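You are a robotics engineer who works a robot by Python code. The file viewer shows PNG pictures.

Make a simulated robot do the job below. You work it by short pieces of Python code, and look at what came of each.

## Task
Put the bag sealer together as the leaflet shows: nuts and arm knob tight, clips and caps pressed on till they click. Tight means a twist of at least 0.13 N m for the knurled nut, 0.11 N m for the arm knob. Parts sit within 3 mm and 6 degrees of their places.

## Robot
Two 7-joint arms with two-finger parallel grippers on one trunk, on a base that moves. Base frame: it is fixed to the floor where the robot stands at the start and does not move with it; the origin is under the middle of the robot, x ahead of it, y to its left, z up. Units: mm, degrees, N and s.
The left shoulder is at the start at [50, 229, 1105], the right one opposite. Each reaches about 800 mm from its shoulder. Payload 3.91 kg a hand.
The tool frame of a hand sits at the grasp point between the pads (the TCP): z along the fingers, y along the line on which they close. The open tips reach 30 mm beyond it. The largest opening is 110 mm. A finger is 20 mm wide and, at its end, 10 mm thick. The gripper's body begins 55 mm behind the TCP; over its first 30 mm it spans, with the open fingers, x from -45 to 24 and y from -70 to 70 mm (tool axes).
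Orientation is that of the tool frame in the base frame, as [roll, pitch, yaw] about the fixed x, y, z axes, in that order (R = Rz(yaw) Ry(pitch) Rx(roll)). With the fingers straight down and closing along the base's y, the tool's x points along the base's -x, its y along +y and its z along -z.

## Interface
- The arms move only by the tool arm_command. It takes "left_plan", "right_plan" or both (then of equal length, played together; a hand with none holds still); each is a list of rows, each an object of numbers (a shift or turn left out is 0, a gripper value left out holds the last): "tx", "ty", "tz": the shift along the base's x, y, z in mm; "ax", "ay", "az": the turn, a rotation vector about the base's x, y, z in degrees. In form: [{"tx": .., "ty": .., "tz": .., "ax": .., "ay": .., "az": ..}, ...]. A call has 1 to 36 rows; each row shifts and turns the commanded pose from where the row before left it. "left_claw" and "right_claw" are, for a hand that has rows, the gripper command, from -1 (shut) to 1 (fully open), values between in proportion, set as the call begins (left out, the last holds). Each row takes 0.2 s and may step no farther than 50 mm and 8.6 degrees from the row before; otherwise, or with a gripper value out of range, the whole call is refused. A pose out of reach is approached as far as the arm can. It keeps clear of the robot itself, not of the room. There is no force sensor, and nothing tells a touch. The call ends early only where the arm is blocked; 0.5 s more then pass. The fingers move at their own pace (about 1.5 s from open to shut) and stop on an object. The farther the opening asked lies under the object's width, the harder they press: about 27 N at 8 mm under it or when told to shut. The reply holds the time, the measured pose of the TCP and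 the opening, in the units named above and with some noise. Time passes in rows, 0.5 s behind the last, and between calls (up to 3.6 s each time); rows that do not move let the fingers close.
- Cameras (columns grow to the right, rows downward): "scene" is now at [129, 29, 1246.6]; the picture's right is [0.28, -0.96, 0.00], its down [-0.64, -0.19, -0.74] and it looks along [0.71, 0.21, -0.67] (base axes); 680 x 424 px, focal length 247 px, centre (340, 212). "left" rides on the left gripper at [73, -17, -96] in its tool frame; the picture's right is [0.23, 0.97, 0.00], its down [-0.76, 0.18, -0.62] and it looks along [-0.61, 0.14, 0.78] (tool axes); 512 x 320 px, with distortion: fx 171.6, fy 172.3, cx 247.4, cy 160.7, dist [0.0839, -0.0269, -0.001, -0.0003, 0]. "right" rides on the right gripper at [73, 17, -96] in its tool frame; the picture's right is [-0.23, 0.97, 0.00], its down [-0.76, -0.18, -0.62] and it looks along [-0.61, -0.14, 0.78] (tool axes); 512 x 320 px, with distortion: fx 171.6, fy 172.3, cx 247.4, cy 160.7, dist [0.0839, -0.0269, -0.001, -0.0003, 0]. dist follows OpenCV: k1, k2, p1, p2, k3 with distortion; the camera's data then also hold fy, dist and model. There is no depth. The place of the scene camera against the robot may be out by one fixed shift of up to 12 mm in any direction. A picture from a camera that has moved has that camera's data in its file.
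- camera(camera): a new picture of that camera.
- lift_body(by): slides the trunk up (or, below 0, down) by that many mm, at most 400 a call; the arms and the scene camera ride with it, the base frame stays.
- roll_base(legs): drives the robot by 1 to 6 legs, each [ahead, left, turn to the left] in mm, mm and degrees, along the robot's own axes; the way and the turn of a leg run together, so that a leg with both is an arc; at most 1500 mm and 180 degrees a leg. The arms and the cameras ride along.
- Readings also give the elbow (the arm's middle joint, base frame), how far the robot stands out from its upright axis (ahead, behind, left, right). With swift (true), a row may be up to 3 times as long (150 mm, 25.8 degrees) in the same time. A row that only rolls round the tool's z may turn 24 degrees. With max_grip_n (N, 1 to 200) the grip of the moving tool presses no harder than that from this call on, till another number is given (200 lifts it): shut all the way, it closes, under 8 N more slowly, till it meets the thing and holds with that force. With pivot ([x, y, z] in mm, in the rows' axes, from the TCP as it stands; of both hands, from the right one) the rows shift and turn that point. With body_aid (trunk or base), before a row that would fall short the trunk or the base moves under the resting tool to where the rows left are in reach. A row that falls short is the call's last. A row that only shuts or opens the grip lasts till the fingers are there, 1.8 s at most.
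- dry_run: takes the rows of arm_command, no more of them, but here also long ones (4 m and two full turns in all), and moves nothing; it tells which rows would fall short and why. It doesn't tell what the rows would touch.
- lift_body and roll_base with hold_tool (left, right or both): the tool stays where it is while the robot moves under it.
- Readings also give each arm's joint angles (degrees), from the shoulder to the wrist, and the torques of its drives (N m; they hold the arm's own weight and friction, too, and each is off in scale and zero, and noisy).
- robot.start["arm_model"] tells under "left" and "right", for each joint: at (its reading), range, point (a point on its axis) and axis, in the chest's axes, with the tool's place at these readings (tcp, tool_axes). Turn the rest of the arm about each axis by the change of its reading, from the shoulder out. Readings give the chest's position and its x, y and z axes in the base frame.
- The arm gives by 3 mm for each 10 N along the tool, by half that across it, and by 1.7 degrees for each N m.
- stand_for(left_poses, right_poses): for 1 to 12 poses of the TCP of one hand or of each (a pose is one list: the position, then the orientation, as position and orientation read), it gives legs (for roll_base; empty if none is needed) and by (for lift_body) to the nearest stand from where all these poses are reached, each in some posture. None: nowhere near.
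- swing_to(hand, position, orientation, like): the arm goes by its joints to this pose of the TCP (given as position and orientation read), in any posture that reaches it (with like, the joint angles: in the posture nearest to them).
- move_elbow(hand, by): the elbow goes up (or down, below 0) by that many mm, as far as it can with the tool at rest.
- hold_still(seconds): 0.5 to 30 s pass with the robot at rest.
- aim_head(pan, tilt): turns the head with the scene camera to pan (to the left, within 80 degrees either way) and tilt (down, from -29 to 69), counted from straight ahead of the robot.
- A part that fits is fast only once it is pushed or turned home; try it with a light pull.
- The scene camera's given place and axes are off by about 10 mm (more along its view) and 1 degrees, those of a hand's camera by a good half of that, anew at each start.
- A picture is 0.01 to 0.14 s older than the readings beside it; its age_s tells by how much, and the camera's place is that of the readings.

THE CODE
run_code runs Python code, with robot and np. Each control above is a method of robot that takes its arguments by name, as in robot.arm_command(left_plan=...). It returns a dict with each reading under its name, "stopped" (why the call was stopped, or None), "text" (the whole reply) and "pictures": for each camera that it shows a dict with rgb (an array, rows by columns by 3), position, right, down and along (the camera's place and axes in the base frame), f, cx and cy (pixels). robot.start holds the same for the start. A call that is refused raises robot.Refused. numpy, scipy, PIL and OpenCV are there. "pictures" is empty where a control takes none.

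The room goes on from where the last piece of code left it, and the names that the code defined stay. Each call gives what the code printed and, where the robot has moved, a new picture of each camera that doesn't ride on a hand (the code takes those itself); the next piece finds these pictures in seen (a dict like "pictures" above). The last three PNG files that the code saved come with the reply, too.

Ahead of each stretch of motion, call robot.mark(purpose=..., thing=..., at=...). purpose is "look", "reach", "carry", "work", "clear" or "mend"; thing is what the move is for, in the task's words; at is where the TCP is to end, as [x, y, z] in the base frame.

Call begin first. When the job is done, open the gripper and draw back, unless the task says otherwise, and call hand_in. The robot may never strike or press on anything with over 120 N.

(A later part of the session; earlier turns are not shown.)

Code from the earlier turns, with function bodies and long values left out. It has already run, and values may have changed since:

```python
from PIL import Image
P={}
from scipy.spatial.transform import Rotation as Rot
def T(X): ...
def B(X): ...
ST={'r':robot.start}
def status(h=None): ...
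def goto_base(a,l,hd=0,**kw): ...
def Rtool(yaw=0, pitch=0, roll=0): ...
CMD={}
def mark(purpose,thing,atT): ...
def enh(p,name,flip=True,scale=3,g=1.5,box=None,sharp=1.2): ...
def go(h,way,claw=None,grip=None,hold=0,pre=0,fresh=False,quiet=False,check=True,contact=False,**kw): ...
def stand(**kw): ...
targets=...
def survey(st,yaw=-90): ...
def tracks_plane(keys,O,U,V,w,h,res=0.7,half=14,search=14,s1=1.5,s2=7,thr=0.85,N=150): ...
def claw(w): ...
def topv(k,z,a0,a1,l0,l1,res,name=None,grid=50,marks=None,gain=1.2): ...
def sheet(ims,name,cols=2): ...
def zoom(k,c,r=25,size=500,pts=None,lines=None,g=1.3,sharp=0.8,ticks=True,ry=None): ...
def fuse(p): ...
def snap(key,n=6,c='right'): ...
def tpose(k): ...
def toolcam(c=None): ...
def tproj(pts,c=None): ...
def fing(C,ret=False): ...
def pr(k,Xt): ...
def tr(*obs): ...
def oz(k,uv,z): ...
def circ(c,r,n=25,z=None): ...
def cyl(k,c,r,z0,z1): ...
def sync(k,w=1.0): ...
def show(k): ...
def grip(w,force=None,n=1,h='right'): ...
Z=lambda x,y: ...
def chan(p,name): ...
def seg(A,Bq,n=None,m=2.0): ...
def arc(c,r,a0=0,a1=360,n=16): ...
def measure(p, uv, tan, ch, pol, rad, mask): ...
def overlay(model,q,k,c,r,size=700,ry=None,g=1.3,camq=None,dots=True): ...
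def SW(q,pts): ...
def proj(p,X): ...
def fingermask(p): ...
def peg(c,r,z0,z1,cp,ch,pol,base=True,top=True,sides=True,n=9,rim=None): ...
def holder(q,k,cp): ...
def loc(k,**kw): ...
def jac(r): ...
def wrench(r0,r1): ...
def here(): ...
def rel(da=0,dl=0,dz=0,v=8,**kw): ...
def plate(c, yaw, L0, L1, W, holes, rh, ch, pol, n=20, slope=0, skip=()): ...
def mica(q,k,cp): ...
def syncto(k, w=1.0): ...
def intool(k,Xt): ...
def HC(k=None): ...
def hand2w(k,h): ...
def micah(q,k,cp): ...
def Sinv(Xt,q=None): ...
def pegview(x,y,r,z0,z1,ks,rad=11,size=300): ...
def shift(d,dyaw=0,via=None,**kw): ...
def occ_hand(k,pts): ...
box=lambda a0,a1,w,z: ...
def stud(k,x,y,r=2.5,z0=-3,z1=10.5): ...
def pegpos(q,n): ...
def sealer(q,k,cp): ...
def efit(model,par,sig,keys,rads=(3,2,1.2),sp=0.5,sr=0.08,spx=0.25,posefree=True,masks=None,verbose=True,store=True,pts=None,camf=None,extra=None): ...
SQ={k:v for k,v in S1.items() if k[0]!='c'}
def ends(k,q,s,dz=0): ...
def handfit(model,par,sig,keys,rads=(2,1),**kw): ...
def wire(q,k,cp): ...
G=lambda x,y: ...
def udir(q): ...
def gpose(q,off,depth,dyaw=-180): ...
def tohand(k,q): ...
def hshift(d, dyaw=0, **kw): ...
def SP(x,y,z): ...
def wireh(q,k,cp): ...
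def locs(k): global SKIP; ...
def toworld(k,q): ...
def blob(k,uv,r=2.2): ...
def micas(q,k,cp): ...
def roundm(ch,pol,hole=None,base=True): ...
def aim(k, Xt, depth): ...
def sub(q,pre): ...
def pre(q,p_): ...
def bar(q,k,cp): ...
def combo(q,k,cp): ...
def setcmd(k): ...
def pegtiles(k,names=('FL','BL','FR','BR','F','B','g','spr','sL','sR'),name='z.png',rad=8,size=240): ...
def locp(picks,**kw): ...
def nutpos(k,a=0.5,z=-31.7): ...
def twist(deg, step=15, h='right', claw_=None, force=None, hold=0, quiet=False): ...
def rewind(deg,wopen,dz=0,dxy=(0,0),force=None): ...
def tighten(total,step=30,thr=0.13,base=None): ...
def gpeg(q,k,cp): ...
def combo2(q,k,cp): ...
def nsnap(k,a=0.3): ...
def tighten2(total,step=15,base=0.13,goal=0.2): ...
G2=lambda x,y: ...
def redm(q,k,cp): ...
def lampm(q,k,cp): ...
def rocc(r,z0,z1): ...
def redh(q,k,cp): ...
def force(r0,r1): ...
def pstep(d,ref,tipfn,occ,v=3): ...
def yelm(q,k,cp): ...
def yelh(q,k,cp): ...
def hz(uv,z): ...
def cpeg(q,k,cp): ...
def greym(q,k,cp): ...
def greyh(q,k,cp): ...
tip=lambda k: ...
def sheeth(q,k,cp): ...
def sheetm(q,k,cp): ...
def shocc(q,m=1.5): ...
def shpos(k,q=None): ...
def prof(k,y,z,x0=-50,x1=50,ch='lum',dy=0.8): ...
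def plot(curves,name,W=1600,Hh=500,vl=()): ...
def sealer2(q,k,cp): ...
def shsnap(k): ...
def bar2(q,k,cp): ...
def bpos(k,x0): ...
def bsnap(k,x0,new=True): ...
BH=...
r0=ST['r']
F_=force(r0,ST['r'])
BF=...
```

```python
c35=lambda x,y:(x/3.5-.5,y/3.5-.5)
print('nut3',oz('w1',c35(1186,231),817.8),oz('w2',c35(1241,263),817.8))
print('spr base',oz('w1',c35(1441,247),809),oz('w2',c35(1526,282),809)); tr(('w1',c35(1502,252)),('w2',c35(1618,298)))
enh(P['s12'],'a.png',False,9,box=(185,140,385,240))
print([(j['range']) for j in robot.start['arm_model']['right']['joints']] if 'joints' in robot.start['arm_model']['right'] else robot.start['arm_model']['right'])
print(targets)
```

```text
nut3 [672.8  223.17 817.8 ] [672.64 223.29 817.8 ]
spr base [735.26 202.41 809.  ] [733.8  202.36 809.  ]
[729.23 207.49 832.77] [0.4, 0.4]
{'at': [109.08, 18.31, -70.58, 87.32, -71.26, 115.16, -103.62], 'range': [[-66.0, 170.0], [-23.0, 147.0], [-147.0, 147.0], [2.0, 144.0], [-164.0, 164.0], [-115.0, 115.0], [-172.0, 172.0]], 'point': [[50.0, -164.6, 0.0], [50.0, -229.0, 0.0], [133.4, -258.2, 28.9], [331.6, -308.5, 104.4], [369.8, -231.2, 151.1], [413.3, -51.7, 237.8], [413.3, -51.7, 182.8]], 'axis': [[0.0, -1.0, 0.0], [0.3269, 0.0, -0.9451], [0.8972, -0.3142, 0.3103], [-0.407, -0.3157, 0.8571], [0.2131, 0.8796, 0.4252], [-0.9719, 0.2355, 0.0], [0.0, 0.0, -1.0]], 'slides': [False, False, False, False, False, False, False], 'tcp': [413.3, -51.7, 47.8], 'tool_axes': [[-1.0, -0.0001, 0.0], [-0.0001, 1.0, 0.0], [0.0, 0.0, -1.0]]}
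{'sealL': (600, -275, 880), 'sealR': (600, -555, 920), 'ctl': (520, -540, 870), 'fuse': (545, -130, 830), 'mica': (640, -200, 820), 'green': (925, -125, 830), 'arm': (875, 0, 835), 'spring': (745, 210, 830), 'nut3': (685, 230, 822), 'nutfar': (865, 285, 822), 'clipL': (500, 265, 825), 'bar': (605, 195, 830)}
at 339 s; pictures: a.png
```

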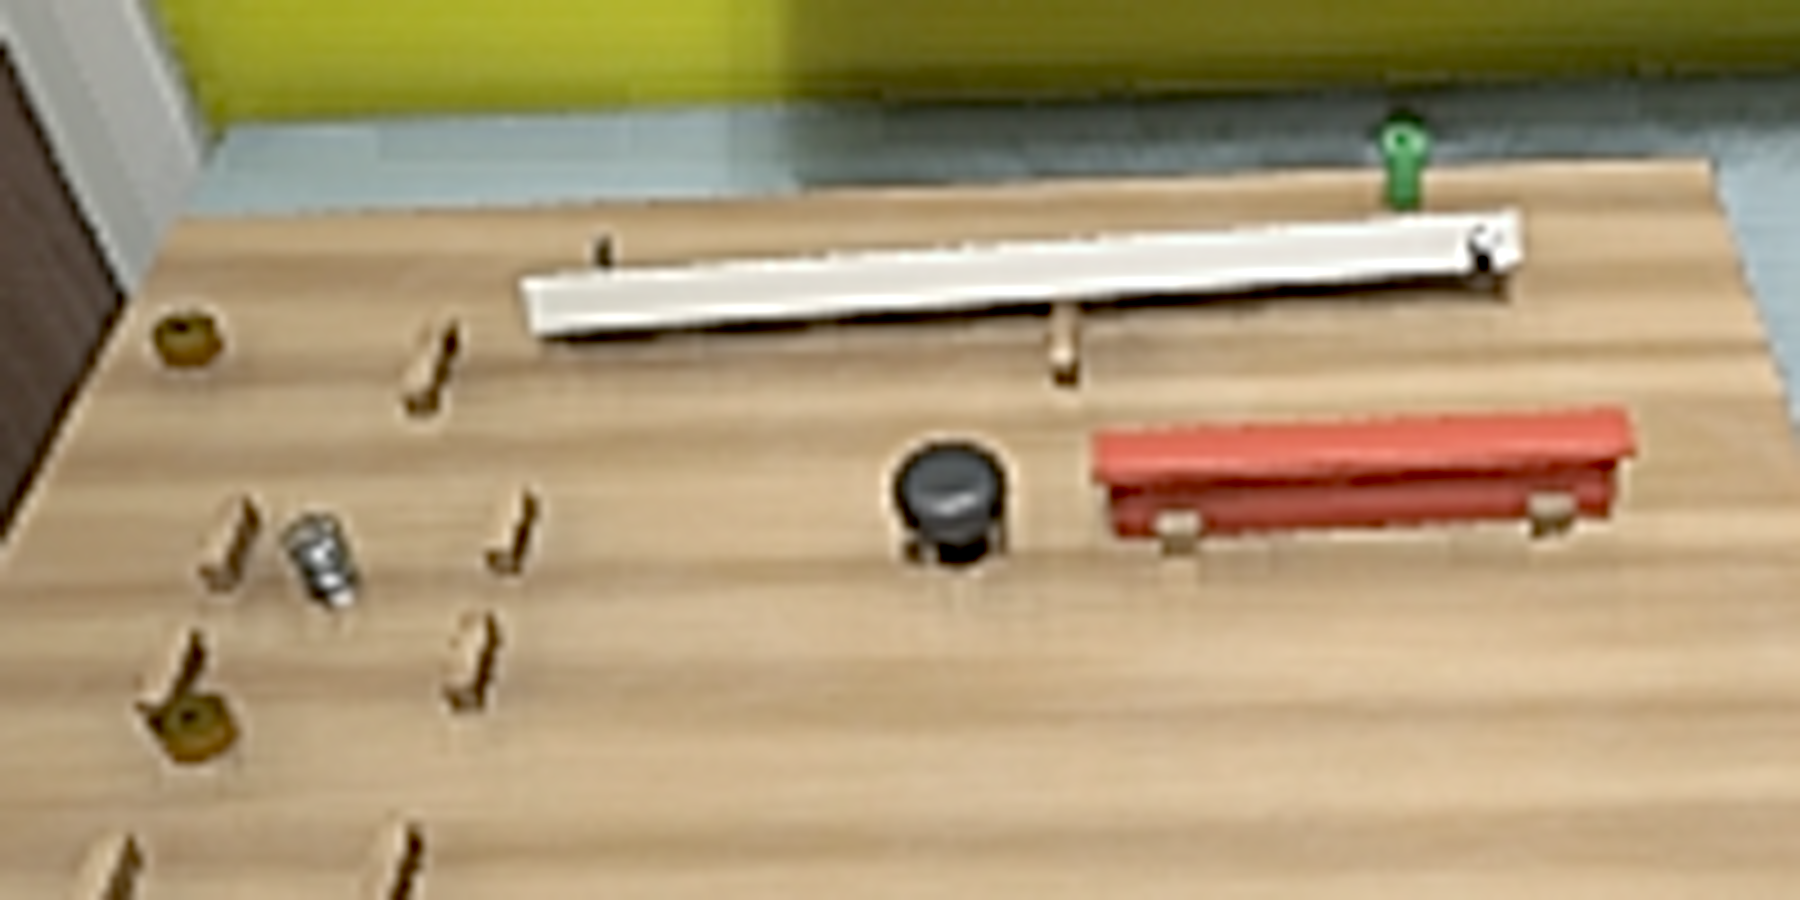

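```python
Z=lambda x,y:(185+x/9-.5,140+y/9-.5)
print('nut3',oz('s12',Z(194,714),817.8),'nut4',oz('s12',Z(184,327),817.8))
print('green'); tr(('s12',Z(1404,138)),('w1',c35(1660,886)),('w2',c35(1713,943)))
print('spring top'); tr(('s12',Z(312,532)),('w1',c35(1502,252)),('w2',c35(1618,298)))
targets={'spring':(733,203,850),'sprpeg':(588,-516,900),'green':(897,-122,855),'gpeg':(585,-260,895),'nut3':(673,223,839),'nut4':(838,272,839),'studF':(559,-383,890),'studB':(615,-383,890),'arm':(860,0,855),'armP':(587,-385,915),'clip1':(541,-152,850),'clip2':(497,262,850),'post':(600,-540,925),'knob':(740,28,860),'handle':(742,-90,860)}
for st in [(108,-77,30.7,1105),(110,-40,45,1105),(115,-40,52,1105),(115,-20,50,1105)]: survey(st)
print(ST['r']['stands out'])
```

```text
nut3 [676.86 225.6  817.8 ] nut4 [852.3  281.18 817.8 ]
green
[ 910.41 -116.42  834.62] [0.9, 0.7, 0.7]
spring top
[732.86 205.78 829.9 ] [1.4, 1.0, 0.7]
(108, -77, 30.7, 1105) shoulder [ 267.91 -248.38 1105.  ]
   spring d 651 e 33.9 [ 84. -10. -93.   8. -89.  81. -42.] elbow [ 490.  -33. 1073.]
   sprpeg d 417 e 0.0 [ 91. 120. -93. 101. -91.  88. -78.] elbow [ 291. -558. 1102.]
   green d 644 e 28.0 [ 84.  23. -92.   8. -87.  81. -75.] elbow [ 571. -188. 1076.]
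   gpeg d 318 e 0.0 [ 93.  94. -97. 125. -92.  87. -28.] elbow [ 427. -515. 1103.]
   nut3 d 626 e 12.5 [ 83. -15. -96.   8. -87.  81. -37.] elbow [ 469.  -15. 1067.]
   nut4 d 776 e 139.9 [ 84.  -8. -91.   8. -92.  70. -44.] elbow [ 496.  -40. 1070.]
   studF d 322 e 0.0 [ 90. 116. -95. 124. -93.  86. -51.] elbow [ 314. -556. 1103.]
   studB d 373 e 0.0 [ 91. 107. -96. 112. -92.  86. -54.] elbow [ 362. -544. 1101.]
   arm d 645 e 28.4 [ 84.  12. -90.   8. -90.  82. -63.] elbow [ 553. -129. 1076.]
   armP d 347 e 0.0 [ 93. 112. -92. 118. -91.  91. -53.] elbow [ 337. -551. 1099.]
   clip1 d 297 e 0.0 [  88.   74. -102.  129.  -99.   80.   -3.] elbow [ 508. -445. 1097.]
   clip2 d 563 e 0.0 [ 87.  -9. -99.  53. -88.  81.   3.] elbow [ 493.  -35. 1084.]
   post d 442 e 0.0 [ 92. 118. -89.  95. -91.  93. -83.] elbow [ 300. -557. 1101.]
   knob d 550 e 0.0 [ 88.  29. -98.  59. -87.  82. -29.] elbow [ 577. -221. 1093.]
   handle d 503 e 0.0 [ 89.  50. -99.  77. -88.  81. -32.] elbow [ 568. -330. 1098.]
(110, -40, 45, 1105) shoulder [ 307.28 -166.57 1105.  ]
   spring d 567 e 0.0 [ 87.  29. -98.  51. -86.  81. -23.] elbow [ 599.  -62. 1086.]
   sprpeg d 448 e 0.0 [ 89. 142. -93.  93. -90.  87. -94.] elbow [ 290. -477. 1107.]
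   green d 594 e 0.0 [ 85.  57. -96.  35. -83.  82. -68.] elbow [ 614. -214. 1086.]
   gpeg d 294 e 0.0 [ 90. 127. -94. 130. -93.  87. -42.] elbow [ 371. -471. 1104.]
   nut3 d 540 e 0.0 [ 86.  29. -99.  64. -88.  79. -10.] elbow [ 600.  -63. 1084.]
   nut4 d 693 e 69.0 [ 83.   9. -90.   8. -90.  76. -46.] elbow [ 545.   30. 1069.]
   studF d 333 e 0.0 [ 88. 145. -95. 122. -92.  84. -68.] elbow [ 275. -475. 1112.]
   studB d 377 e 0.0 [ 89. 134. -94. 111. -91.  85. -68.] elbow [ 330. -476. 1107.]
   arm d 580 e 0.0 [ 86.  50. -97.  44. -85.  81. -51.] elbow [ 617. -172. 1088.]
   armP d 355 e 0.0 [ 91. 140. -90. 117. -90.  90. -68.] elbow [ 301. -477. 1102.]
   clip1 d 243 e 0.0 [  86.  108. -104.  141. -103.   78.  -11.] elbow [ 464. -435. 1106.]
   clip2 d 473 e 0.0 [ 88.  21. -99.  86. -91.  80.  21.] elbow [ 582.  -22. 1091.]
   post d 475 e 0.0 [ 89. 139. -88.  86. -90.  91. -98.] elbow [ 306. -477. 1108.]
   knob d 478 e 0.0 [ 90.  62. -99.  85. -89.  80. -22.] elbow [ 610. -238. 1100.]
   handle d 445 e 0.0 [  90.   81. -100.   94.  -91.   80.  -31.] elbow [ 571. -332. 1102.]
(115, -40, 52, 1105) shoulder [ 326.24 -141.59 1105.  ]
   spring d 537 e 0.0 [ 87.  43. -98.  65. -87.  80. -17.] elbow [ 629.  -75. 1091.]
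   sprpeg d 457 e 0.0 [  58.  147. -105.   91.  -59.   59. -107.] elbow [ 340. -424. 1234.]
   green d 574 e 0.0 [ 86.  73. -98.  48. -83.  80. -64.] elbow [ 622. -235. 1094.]
   gpeg d 285 e 0.0 [ 89. 141. -94. 132. -93.  86. -47.] elbow [ 354. -451. 1108.]
   nut3 d 509 e 0.0 [ 87.  42. -99.  75. -89.  79.  -5.] elbow [ 628.  -68. 1088.]
   nut4 d 662 e 43.2 [ 83.  17. -90.   8. -89.  79. -47.] elbow [ 566.   52. 1068.]
   studF d 336 e 0.1 [  19.  147. -101.  121.  -30.   27. -110.] elbow [ 420. -322. 1340.]
   studB d 377 e 0.0 [ 88. 146. -95. 111. -91.  84. -73.] elbow [ 324. -452. 1111.]
   arm d 555 e 0.0 [ 87.  65. -98.  57. -85.  80. -46.] elbow [ 633. -191. 1094.]
   armP d 357 e 0.1 [   5.  147.  -96.  116.   -4.   31. -130.] elbow [ 457. -276. 1353.]
   clip1 d 225 e 1.8 [  87.  123. -106.  144. -104.   78.  -16.] elbow [ 445. -429. 1106.]
   clip2 d 443 e 0.0 [ 88.  31. -99.  95. -93.  80.  26.] elbow [ 608.  -12. 1092.]
   post d 484 e 0.0 [  67.  147.  -99.   83.  -67.   72. -107.] elbow [ 330. -437. 1200.]
   knob d 451 e 0.0 [  90.   75. -100.   93.  -90.   80.  -20.] elbow [ 620. -243. 1101.]
   handle d 423 e 0.0 [  90.   93. -100.  100.  -92.   80.  -31.] elbow [ 571. -332. 1102.]
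(115, -20, 50, 1105) shoulder [ 322.56 -128.9  1105.  ]
   spring d 532 e 0.0 [ 88.  43. -98.  67. -88.  80. -17.] elbow [ 628.  -74. 1092.]
   sprpeg d 470 e 0.0 [  75.  147.  -99.   87.  -76.   74. -103.] elbow [ 309. -433. 1167.]
   green d 578 e 0.0 [ 85.  71. -98.  46. -83.  80. -66.] elbow [ 618. -224. 1093.]
   gpeg d 294 e 0.0 [ 89. 140. -94. 130. -92.  86. -50.] elbow [ 344. -439. 1108.]
   nut3 d 502 e 0.0 [ 87.  42. -99.  77. -90.  78.  -5.] elbow [ 627.  -68. 1089.]
   nut4 d 657 e 39.0 [ 83.  16. -91.   8. -89.  79. -48.] elbow [ 566.   60. 1068.]
   studF d 348 e 0.0 [  28.  147. -100.  118.  -45.   33.  -99.] elbow [ 386. -341. 1322.]
   studB d 388 e 0.0 [ 89. 144. -95. 109. -91.  84. -75.] elbow [ 321. -440. 1110.]
   arm d 556 e 0.0 [ 87.  64. -98.  57. -85.  80. -48.] elbow [ 628. -185. 1094.]
   armP d 368 e 0.1 [  24.  147.  -95.  113.  -37.   38. -104.] elbow [ 398. -327. 1332.]
   clip1 d 229 e 0.0 [  84.  124. -104.  144. -104.   76.  -19.] elbow [ 429. -421. 1115.]
   clip2 d 433 e 0.0 [ 88.  31. -99.  97. -93.  80.  26.] elbow [ 610.  -12. 1092.]
   post d 496 e 0.0 [  89.  145.  -89.   79.  -89.   91. -106.] elbow [ 317. -439. 1111.]
   knob d 449 e 0.0 [  90.   74. -100.   93.  -91.   80.  -22.] elbow [ 613. -240. 1101.]
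   handle d 425 e 0.0 [  90.   93. -100.   99.  -92.   80.  -33.] elbow [ 563. -326. 1102.]
[538.0, 295.0, 515.0, 571.0]
at 339 s; pictures: none, as the robot has not moved
```

```python
def P6(Xt,R): return [float(v) for v in B(Xt)]+[float(v) for v in Rot.from_matrix(R).as_euler('xyz',degrees=True)]
print('nut4'); stand(right_poses=[P6((846,277,839),Rtool(-90)),P6((846,277,900),Rtool(-90))])
print('nut4+stud'); stand(right_poses=[P6((846,277,839),Rtool(-90)),P6((615,-383,890),Rtool(-90))])
print('nut4+green'); stand(right_poses=[P6((846,277,839),Rtool(-90)),P6((905,-118,855),Rtool(-40)),P6((585,-260,895),Rtool(-90))])
print('rest'); stand(right_poses=[P6(X,Rtool(-90)) for X in [(733,203,850),(588,-516,900),(905,-118,855),(559,-383,890),(860,0,855),(600,-540,925)]])
print({k:v for k,v in robot.start.items() if k not in('pictures','arm_model','text')})
print(robot.start['text'][:1500])
```

```text
nut4
[[450.0, 525.0, 0.0]] 0.0 -> [227.01 604.42] 30.7
nut4+stud
None None -> [108.11 -76.74] 30.7
nut4+green
None None -> [108.11 -76.74] 30.7
rest
[[0.0, 0.0, 30.0]] 0.0 -> [108.11 -76.74] 60.7
{'stopped': None, 'time': 0.0, 'left_position': [491.6, 314.1, 1117.4], 'left_orientation': [-180.0, 0.0, -179.9], 'left_width': 110.1, 'left_joint angles': [108.8, 48.8, -80.6, 79.9, -81.1, 115.2, -145.8], 'left_joint torques': [13.0, -2.67, 5.21, -1.48, -0.07, 0.02, -0.1], 'left_elbow': [256.1, 449.5, 1180.0], 'right_position': [412.8, -51.6, 1151.9], 'right_orientation': [-180.0, 0.0, -180.0], 'right_width': 110.0, 'right_joint angles': [109.1, 18.3, -70.6, 87.3, -71.3, 115.2, -103.6], 'right_joint torques': [14.52, 0.13, 7.81, -2.49, 0.09, 0.07, 0.12], 'right_elbow': [335.3, -309.2, 1208.4], 'trunk travel left (down, up)': [-325.0, 178.0], 'robot x, y, heading': [-2.3, -0.9, 0.1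], 'stands out': [539.0, 295.0, 514.0, 376.0], 'chest position': [0.4, -0.3, 1104.5], 'chest axes': [[1.0, 0.0, 0.0], [0.0, 1.0, 0.0], [0.0, 0.0, 1.0]], 'head pan, tilt': [16.2, 42.0]}
time: 0.0
left_position: [491.6, 314.1, 1117.4]
left_orientation: [-180.0, 0.0, -179.9]
left_width: 110.1
left_joint angles: [108.8, 48.8, -80.6, 79.9, -81.1, 115.2, -145.8]
left_joint torques: [13.0, -2.67, 5.21, -1.48, -0.07, 0.02, -0.1]
left_elbow: [256.1, 449.5, 1180.0]
right_position: [412.8, -51.6, 1151.9]
right_orientation: [-180.0, 0.0, -180.0]
right_width: 110.0
right_joint angles: [109.1, 18.3, -70.6, 87.3, -71.3, 115.2, -103.6]
right_joint torques: [14.52, 0.13, 7.81, -2.49, 0.09, 0.07, 0.12]
right_elbow: [335.3, -309.2, 1208.4]
trunk travel left (down, up): [-325.0, 178.0]
robot x, y, heading: [-2.3, -0.9, 0.1]
stands out: [539.0, 295.0, 514.0, 376.0]
chest position: [0.4, -0.3, 1104.5]
chest axes: [[1.0, 0.0, 0.0], [0.0, 1.0, 0.0], [0.0, 0.0, 1.0]]
head pan, tilt: [16.2, 42.0]
at 339 s; pictures: scene
```

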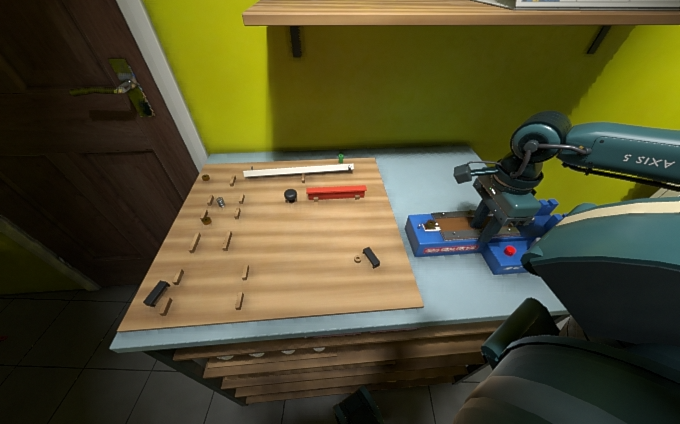

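```python
def gam(k,g=1.8): return Image.fromarray((255*(np.clip(P[k]['rgb']/255.,0,1))**(1/g)).astype(np.uint8))
for k in ['scene','s1','s2','s3','s4','s5','left']:
    c=P[k]; print(k,T(np.array(c['position'])),T(np.array(c['along'])))
sheet([gam(k).resize((952,594)) for k in ['scene','s1','s2','s3']],'a.png',2)
snap('lft',4,'left'); 
sheet([gam(k).resize((952,594)) for k in ['s4','left','lft','w1']],'b.png',2)
```

```text
scene [ 130.08  -23.71 1246.6 ] [ 0.74 -0.09 -0.67]
s1 [ 140.84  -48.27 1310.5 ] [ 0.94 -0.3  -0.17]
s2 [  95.8   -27.41 1209.6 ] [ 0.4  -0.09 -0.91]
s3 [ 255.77 -261.2  1310.5 ] [ 0.95 -0.25 -0.17]
s4 [ 188.35 -126.99 1269.  ] [ 0.37  0.79 -0.5 ]
s5 [ 235.32  -69.58 1240.6 ] [ 0.7  -0.06 -0.71]
left [ 501.37  110.59 1215.5 ] [ 0.61 -0.11 -0.78]
at 339 s; pictures: a.png, b.png
```

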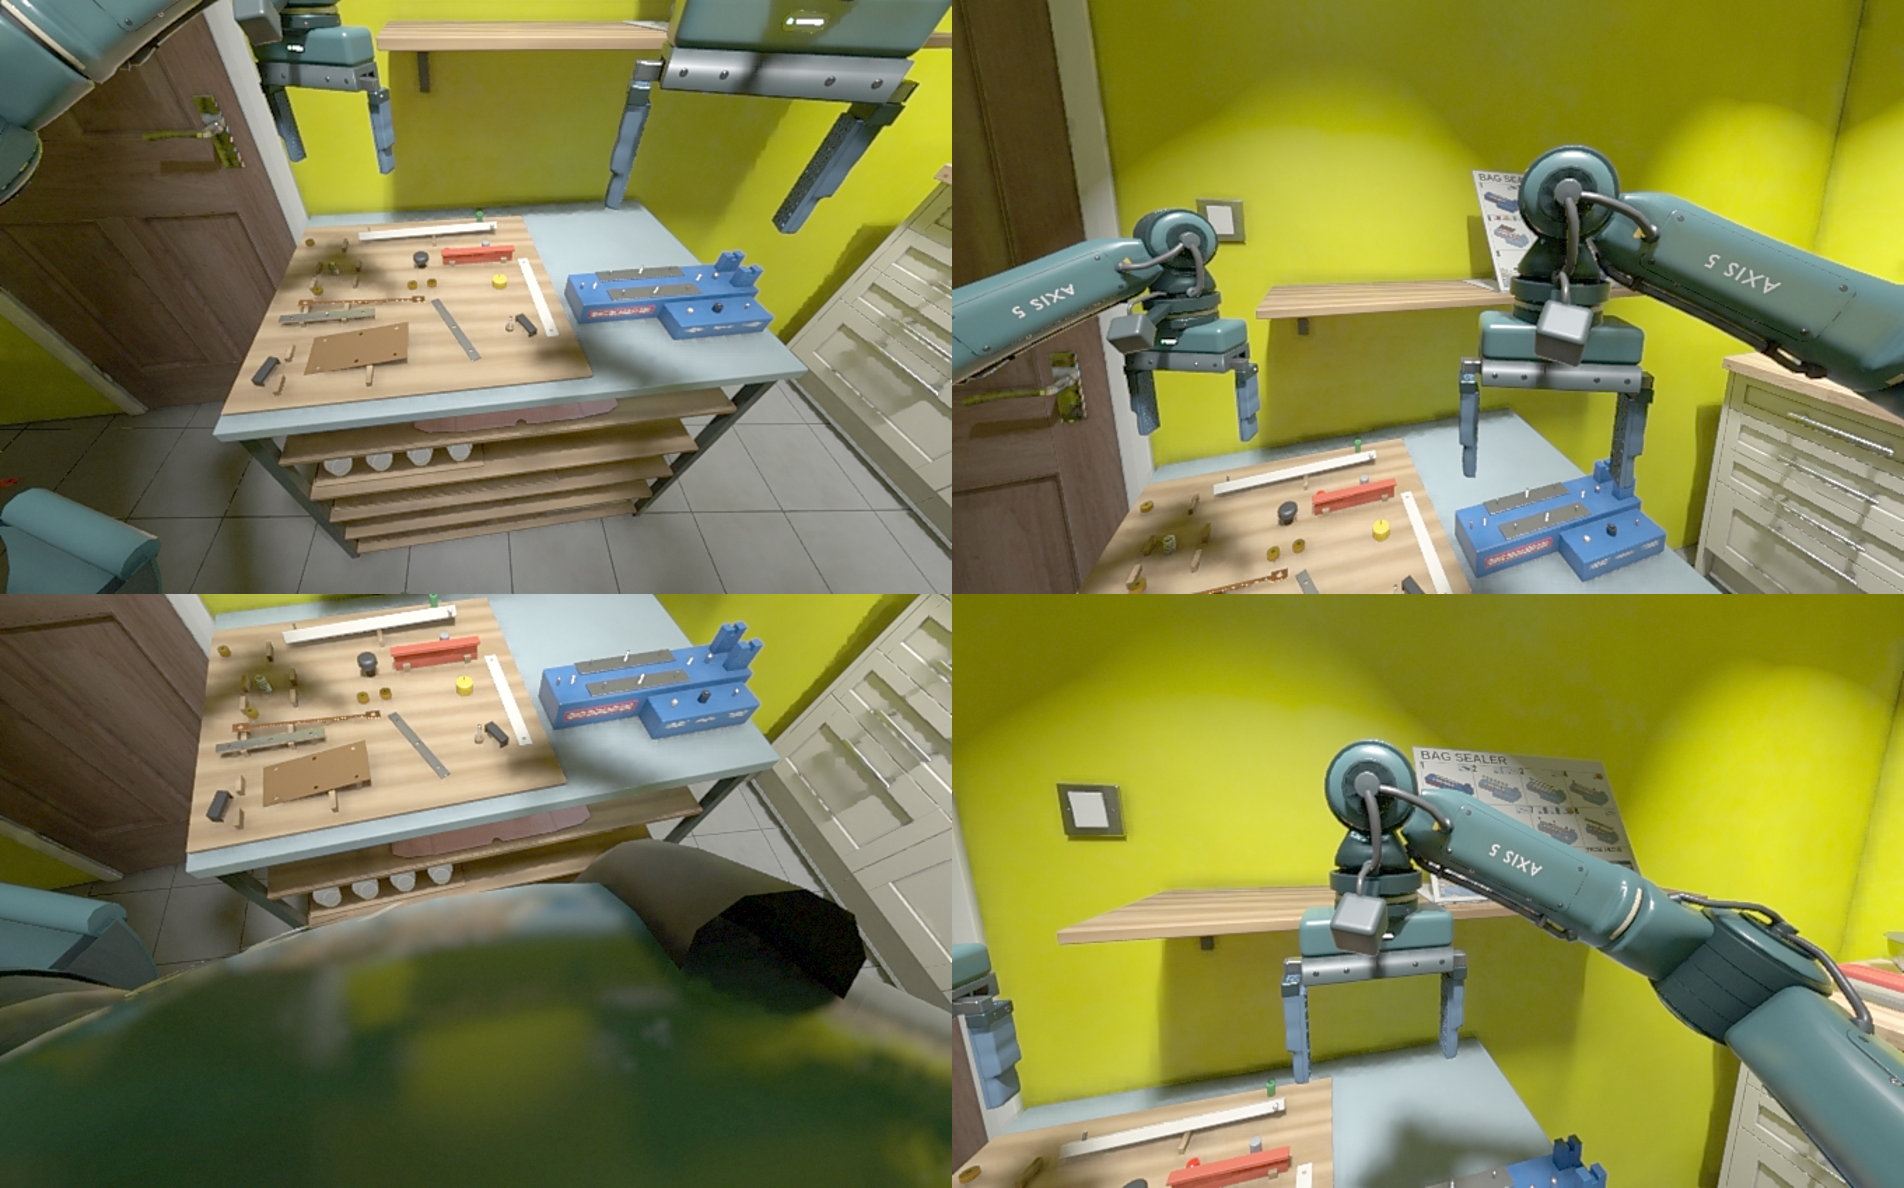

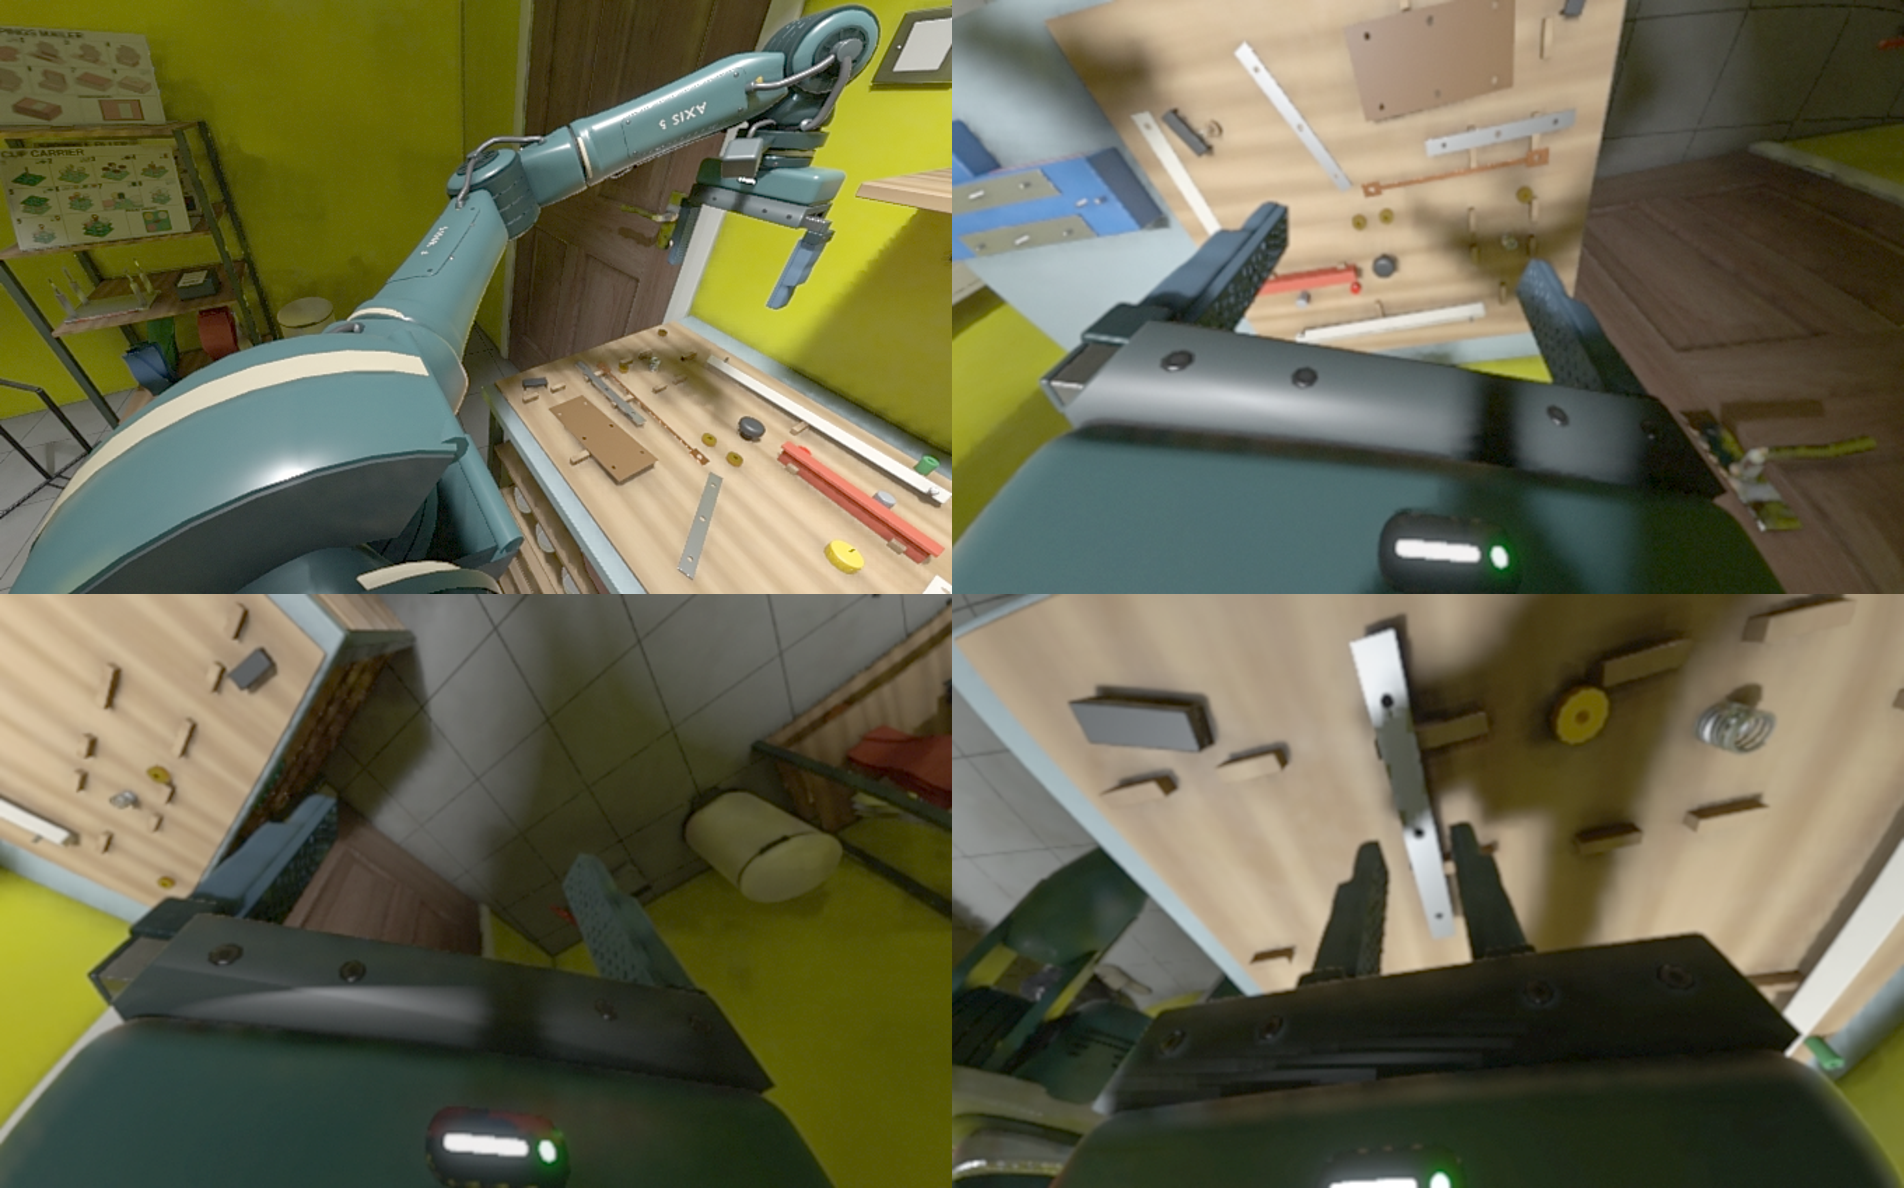

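```python
N4=np.array([846.,277.,840.1])
mark('reach','knurled nut',N4)
h0=here()
go('right',[(B(h0+[0,0,35]),None,22),(B([540,-345,950]),None,30)],blend=15,claw=claw(32))
r=goto_base(108,95,60); CMD.clear(); status()
print(r['text'][:300])
```

```text
rows 5 err T [0.42 0.67 0.  ] rot [ 0.   -0.   -0.03]
right T [ 540.42 -344.33  950.  ] zdir [ 0.  0. -1.] yaw -89.6 w 31.8 q [80.7, 114.4, -75.6, 131.1, -83.3, 91.9, -42.6]
t 340.5 base [108.11 -76.74] 30.7 chest z 1105.5 stopped None
left T [  87.95  676.84 1118.6 ] zdir [ 0. -0. -1.] yaw 59.6 w 110.1 q [111.0, 49.0, -84.1, 80.0, -79.5, 113.6, -146.1]
right T [615.66  69.14 950.5 ] zdir [ 0. -0. -1.] yaw -60.6 w 31.8 q [80.7, 114.4, -75.6, 131.0, -83.2, 91.9, -42.7]
t 342.6 base [109.47  95.63] 59.9 chest z 1104.7 stopped None
time: 342.6
left_position: [-183.5, 657.4, 1118.6]
left_orientation: [-179.9, -0.1, -97.4]
left_width: 110.1
left_joint angles: [111.0, 49.0, -84.1, 80.0, -79.5, 113.6, -146.1]
left_joint torques: [13.02, -3.01, 5.37, -1.34, -0.05, -0.01, -0.09]
left_elbow: [-348.5, 439.5, 1189.0]
right_position: [5
at 343 s; pictures: scene
```

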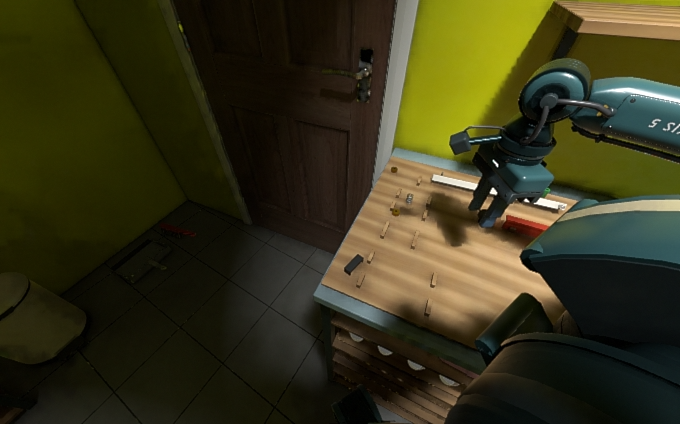

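```python
snap('x0'); snap('s13',6,'scene')
print(oz('s13',(394,169.3),817.8))
Rg=Rtool(-80)
go('right',[(B([790,230,905]),Rg,40),(B(N4+[0,0,38]),Rg,25)],hold=1,blend=30)
snap('x1'); show('x1')
enh(P['x0'],'a.png',False,3.5,g=1.6); enh(P['x1'],'b.png',False,3.5,g=1.6)
```

```text
[842.35 280.95 817.8 ]
rows 12 err T [0.7  1.18 0.4 ] rot [0.26 0.25 0.3 ]
right T [846.7  278.18 878.5 ] zdir [-0.  0. -1.] yaw -79.7 w 31.8 q [78.8, 55.9, -75.9, 47.2, -97.5, 89.2, -50.1]
t 345.3 base [109.4   95.98] 59.9 chest z 1106.5 stopped None
x1 TCP [846.54 277.88 878.53] zdir [ -0.21   0.21 -57.3 ] yaw -79.68 w 31.8 ('cmd-diff', array([0.54, 0.88, 0.43]))
at 345 s; pictures: scene, a.png, b.png
```

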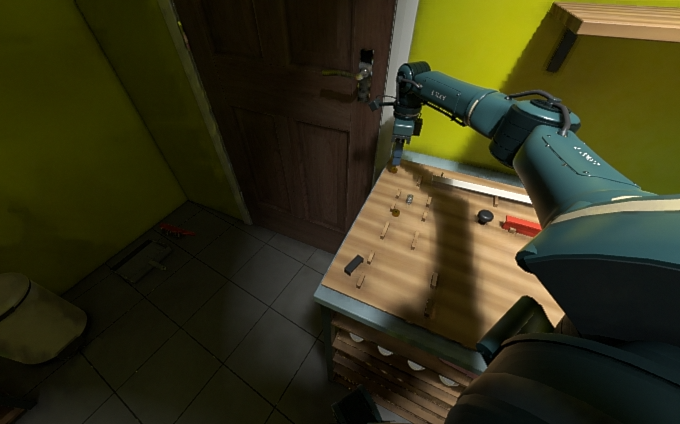

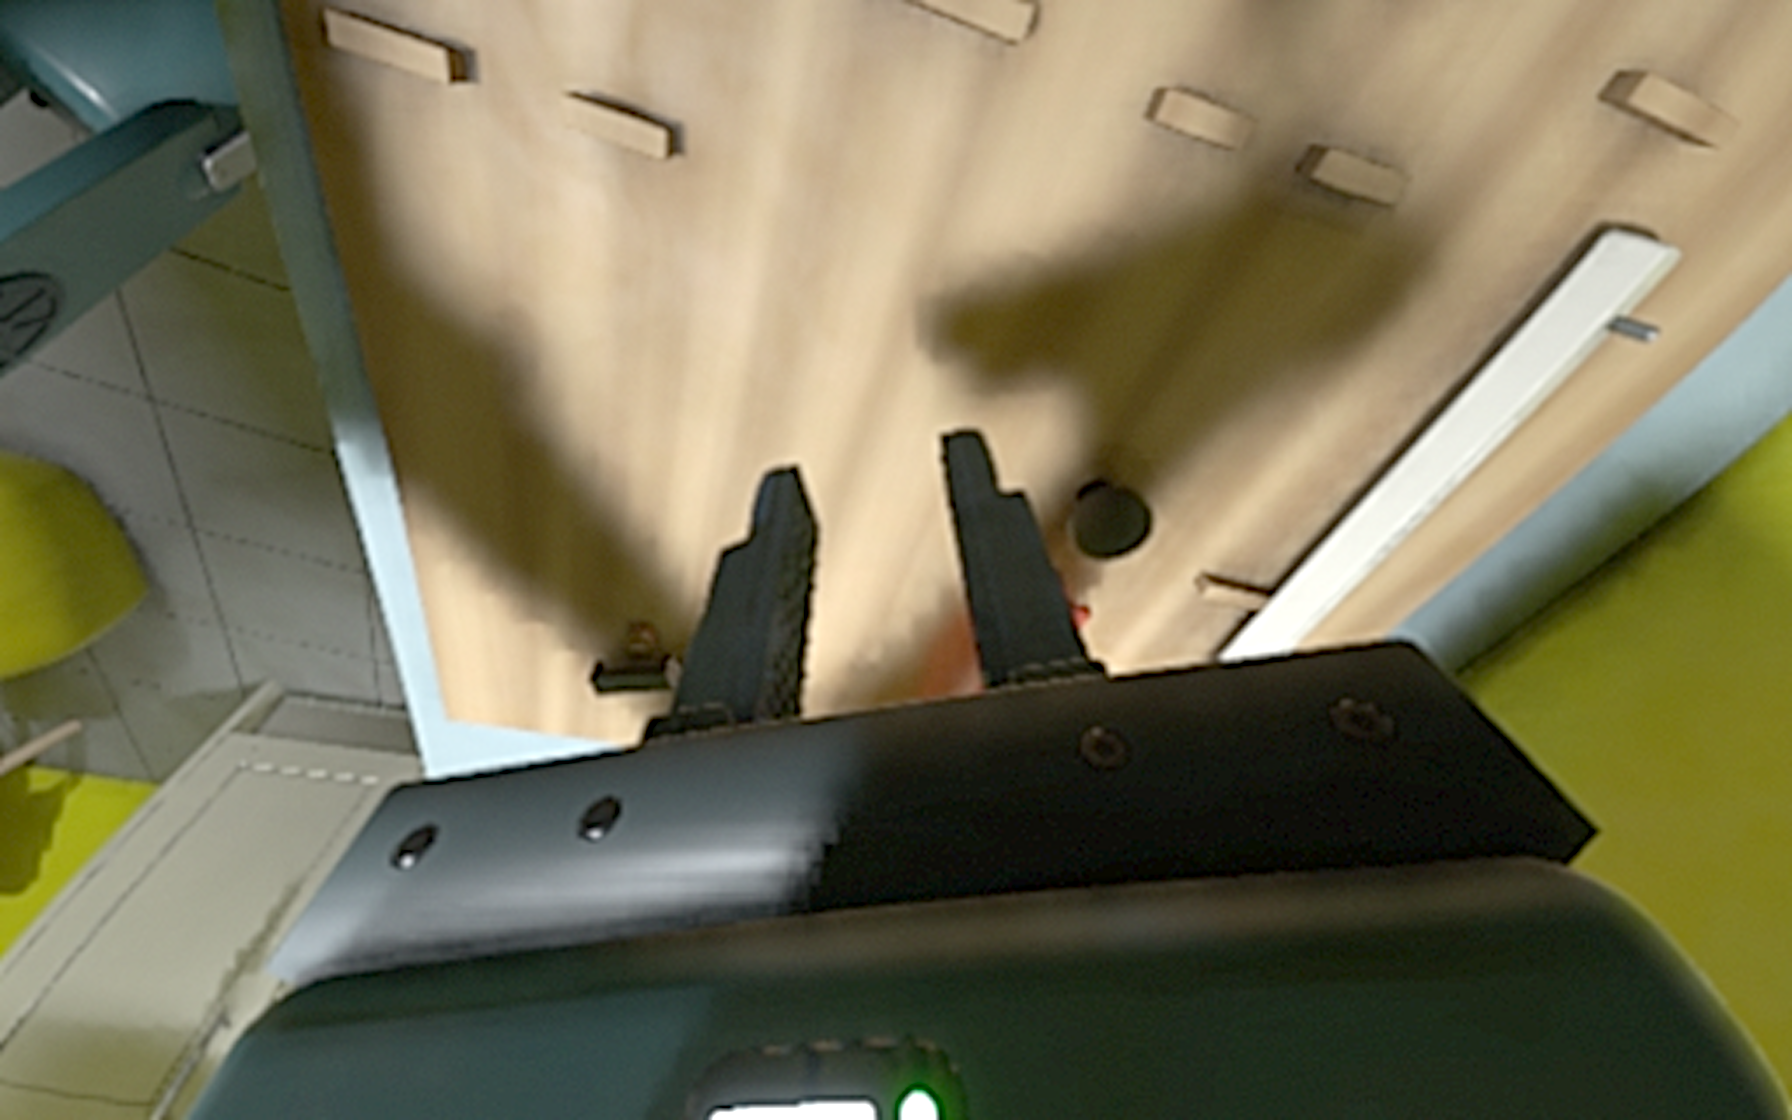

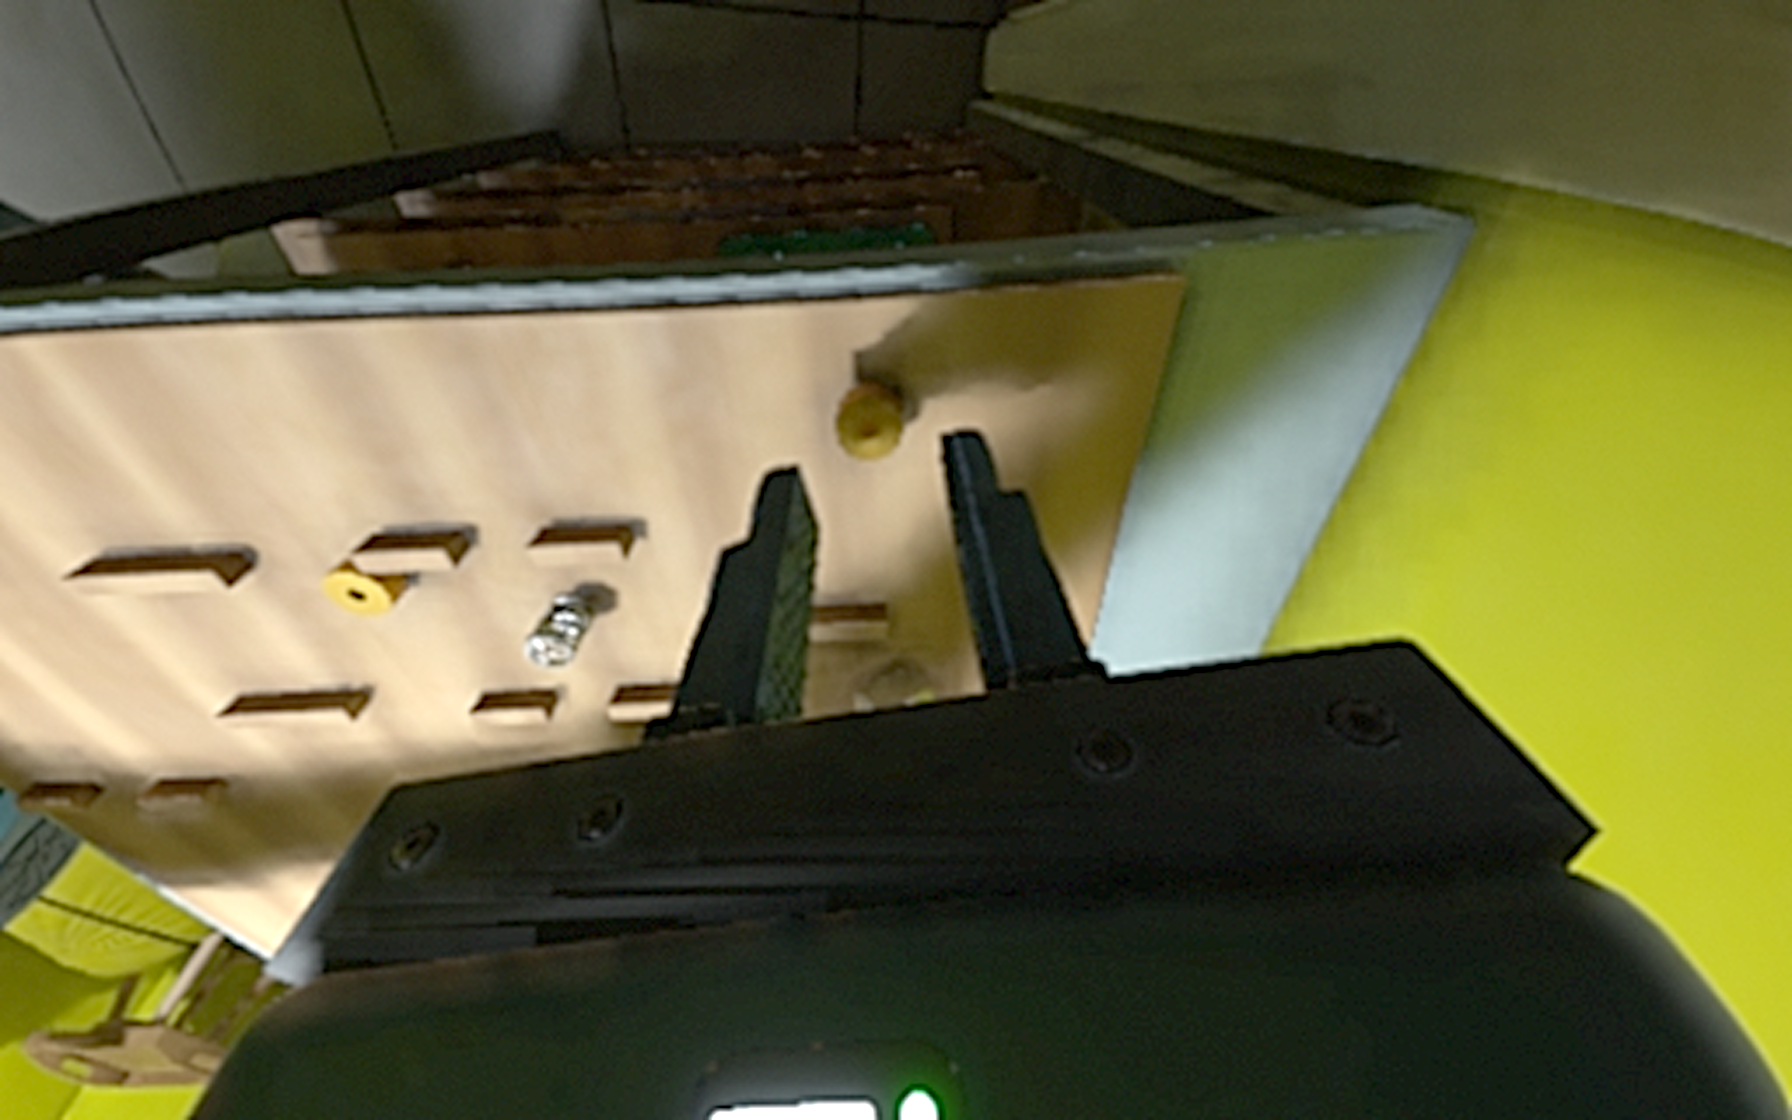

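```python
print(oz('x1',c35(868,431),817.8),'nut3',oz('x1',c35(359,594),817.8)); tr(('x1',c35(359,594)),('w1',c35(1186,231)),('w2',c35(1241,263)))
n0=oz('x1',c35(868,431),817.8)
NM=roundm('b',-1,hole=('lum',-1),base=False)
q=efit(NM,dict(a=n0[0],l=n0[1],r=9.4,z0=808.4,z1=817.8,ri=2.3),dict(a=2,l=2,r=.3,ri=.3),['x1'],posefree=False,rads=(2,1))
a=overlay(NM,q,'x1',pr('x1',[n0])[0],22,size=600)
go('right',[(B([q['a']-0.5,q['l']-0.8,840.0]),None,14)],claw=claw(28),hold=1)
snap('x2'); show('x2')
q2=efit(NM,q,dict(a=2,l=2,z1=1),['x2'],posefree=False,rads=(2,1)); print(intool('x2',[q2['a'],q2['l'],q2['z1']]))
sheet([a,overlay(NM,q2,'x2',pr('x2',[n0])[0],30,size=600)],'a.png',2)
```

```text
[844.09 276.93 817.8 ] nut3 [668.9  222.96 817.8 ]
[671.51 224.27 820.19] [0.6, 0.5, 0.1]
a=844.47(0.08) l=277.25(0.13) r=9.74(0.08) ri=2.90(0.16)
  x1 25 med 0.07 in 0.96 
rows 6 err T [ 0.7   0.53 -0.2 ] rot [0.26 0.25 0.3 ]
right T [844.67 276.98 839.8 ] zdir [-0.  0. -1.] yaw -79.7 w 27.7 q [74.4, 55.2, -76.1, 46.3, -96.8, 84.7, -50.3]
t 346.7 base [109.4   95.98] 59.9 chest z 1106.5 stopped None
x2 TCP [844.27 276.58 839.11] zdir [ -0.25   0.26 -57.3 ] yaw -79.68 w 27.7 ('cmd-diff', array([ 0.3 ,  0.13, -0.89]))
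a=844.33(0.09) l=276.60(0.61) z1=817.49(0.82)
  x2 15 med 0.08 in 0.93 
[-0.1   0.14 21.62]
at 347 s; pictures: scene, a.png
```

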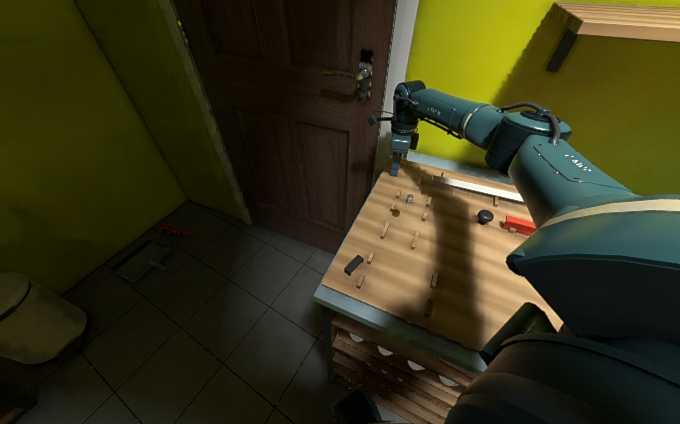

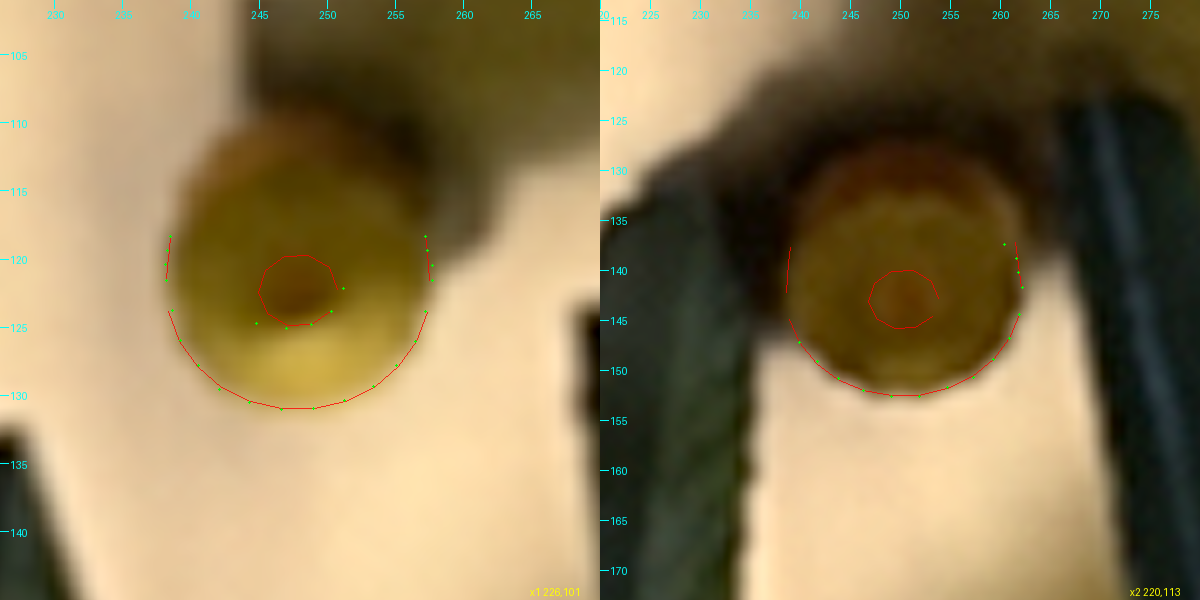

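```python
grip(0,200)
snap('x3')
NH=handfit(roundm('b',-1,hole=('lum',-1),base=False),dict(a=0,l=0,r=9.6,z0=-31.3,z1=-21.9,ri=2.8),dict(a=2,l=.3),['x3'],rads=(2,1))
sheet([overlay(NM,NH,'x3',(250,140),30,size=600,camq=HC())],'a.png',1)
mark('carry','knurled nut',SP(28,0,45))
# where the hand must be now, so that the drive brings it near the sealer
def ride(Xt,s0,s1):
    v=np.array(Xt[:2])-s0[:2]; t=np.radians(s1[2]-s0[2]); return np.r_[np.array(s1[:2])+np.array([[np.cos(t),-np.sin(t)],[np.sin(t),np.cos(t)]])@v,Xt[2]]
SA=np.array([112,-52,44.]); SB=np.array([109.4,96,59.9])
print(ride([620,-330,930],SA,SB),ride([615,-383,930],SA,SB),ride([620,-200,930],SA,SB))
```

```text
w 18.5 t 347.2 tq [15.24, 2.82, 6.61, -0.74, 0.02, 0.14, 0.13] None
a=0.70(0.13) l=-0.29(0.20)
  x3 6 med 0.14 in 1.00 
[674.13 -32.19 930.  ] [683.84 -84.53 930.  ] [638.51  92.83 930.  ]
at 347 s; pictures: scene, a.png
```

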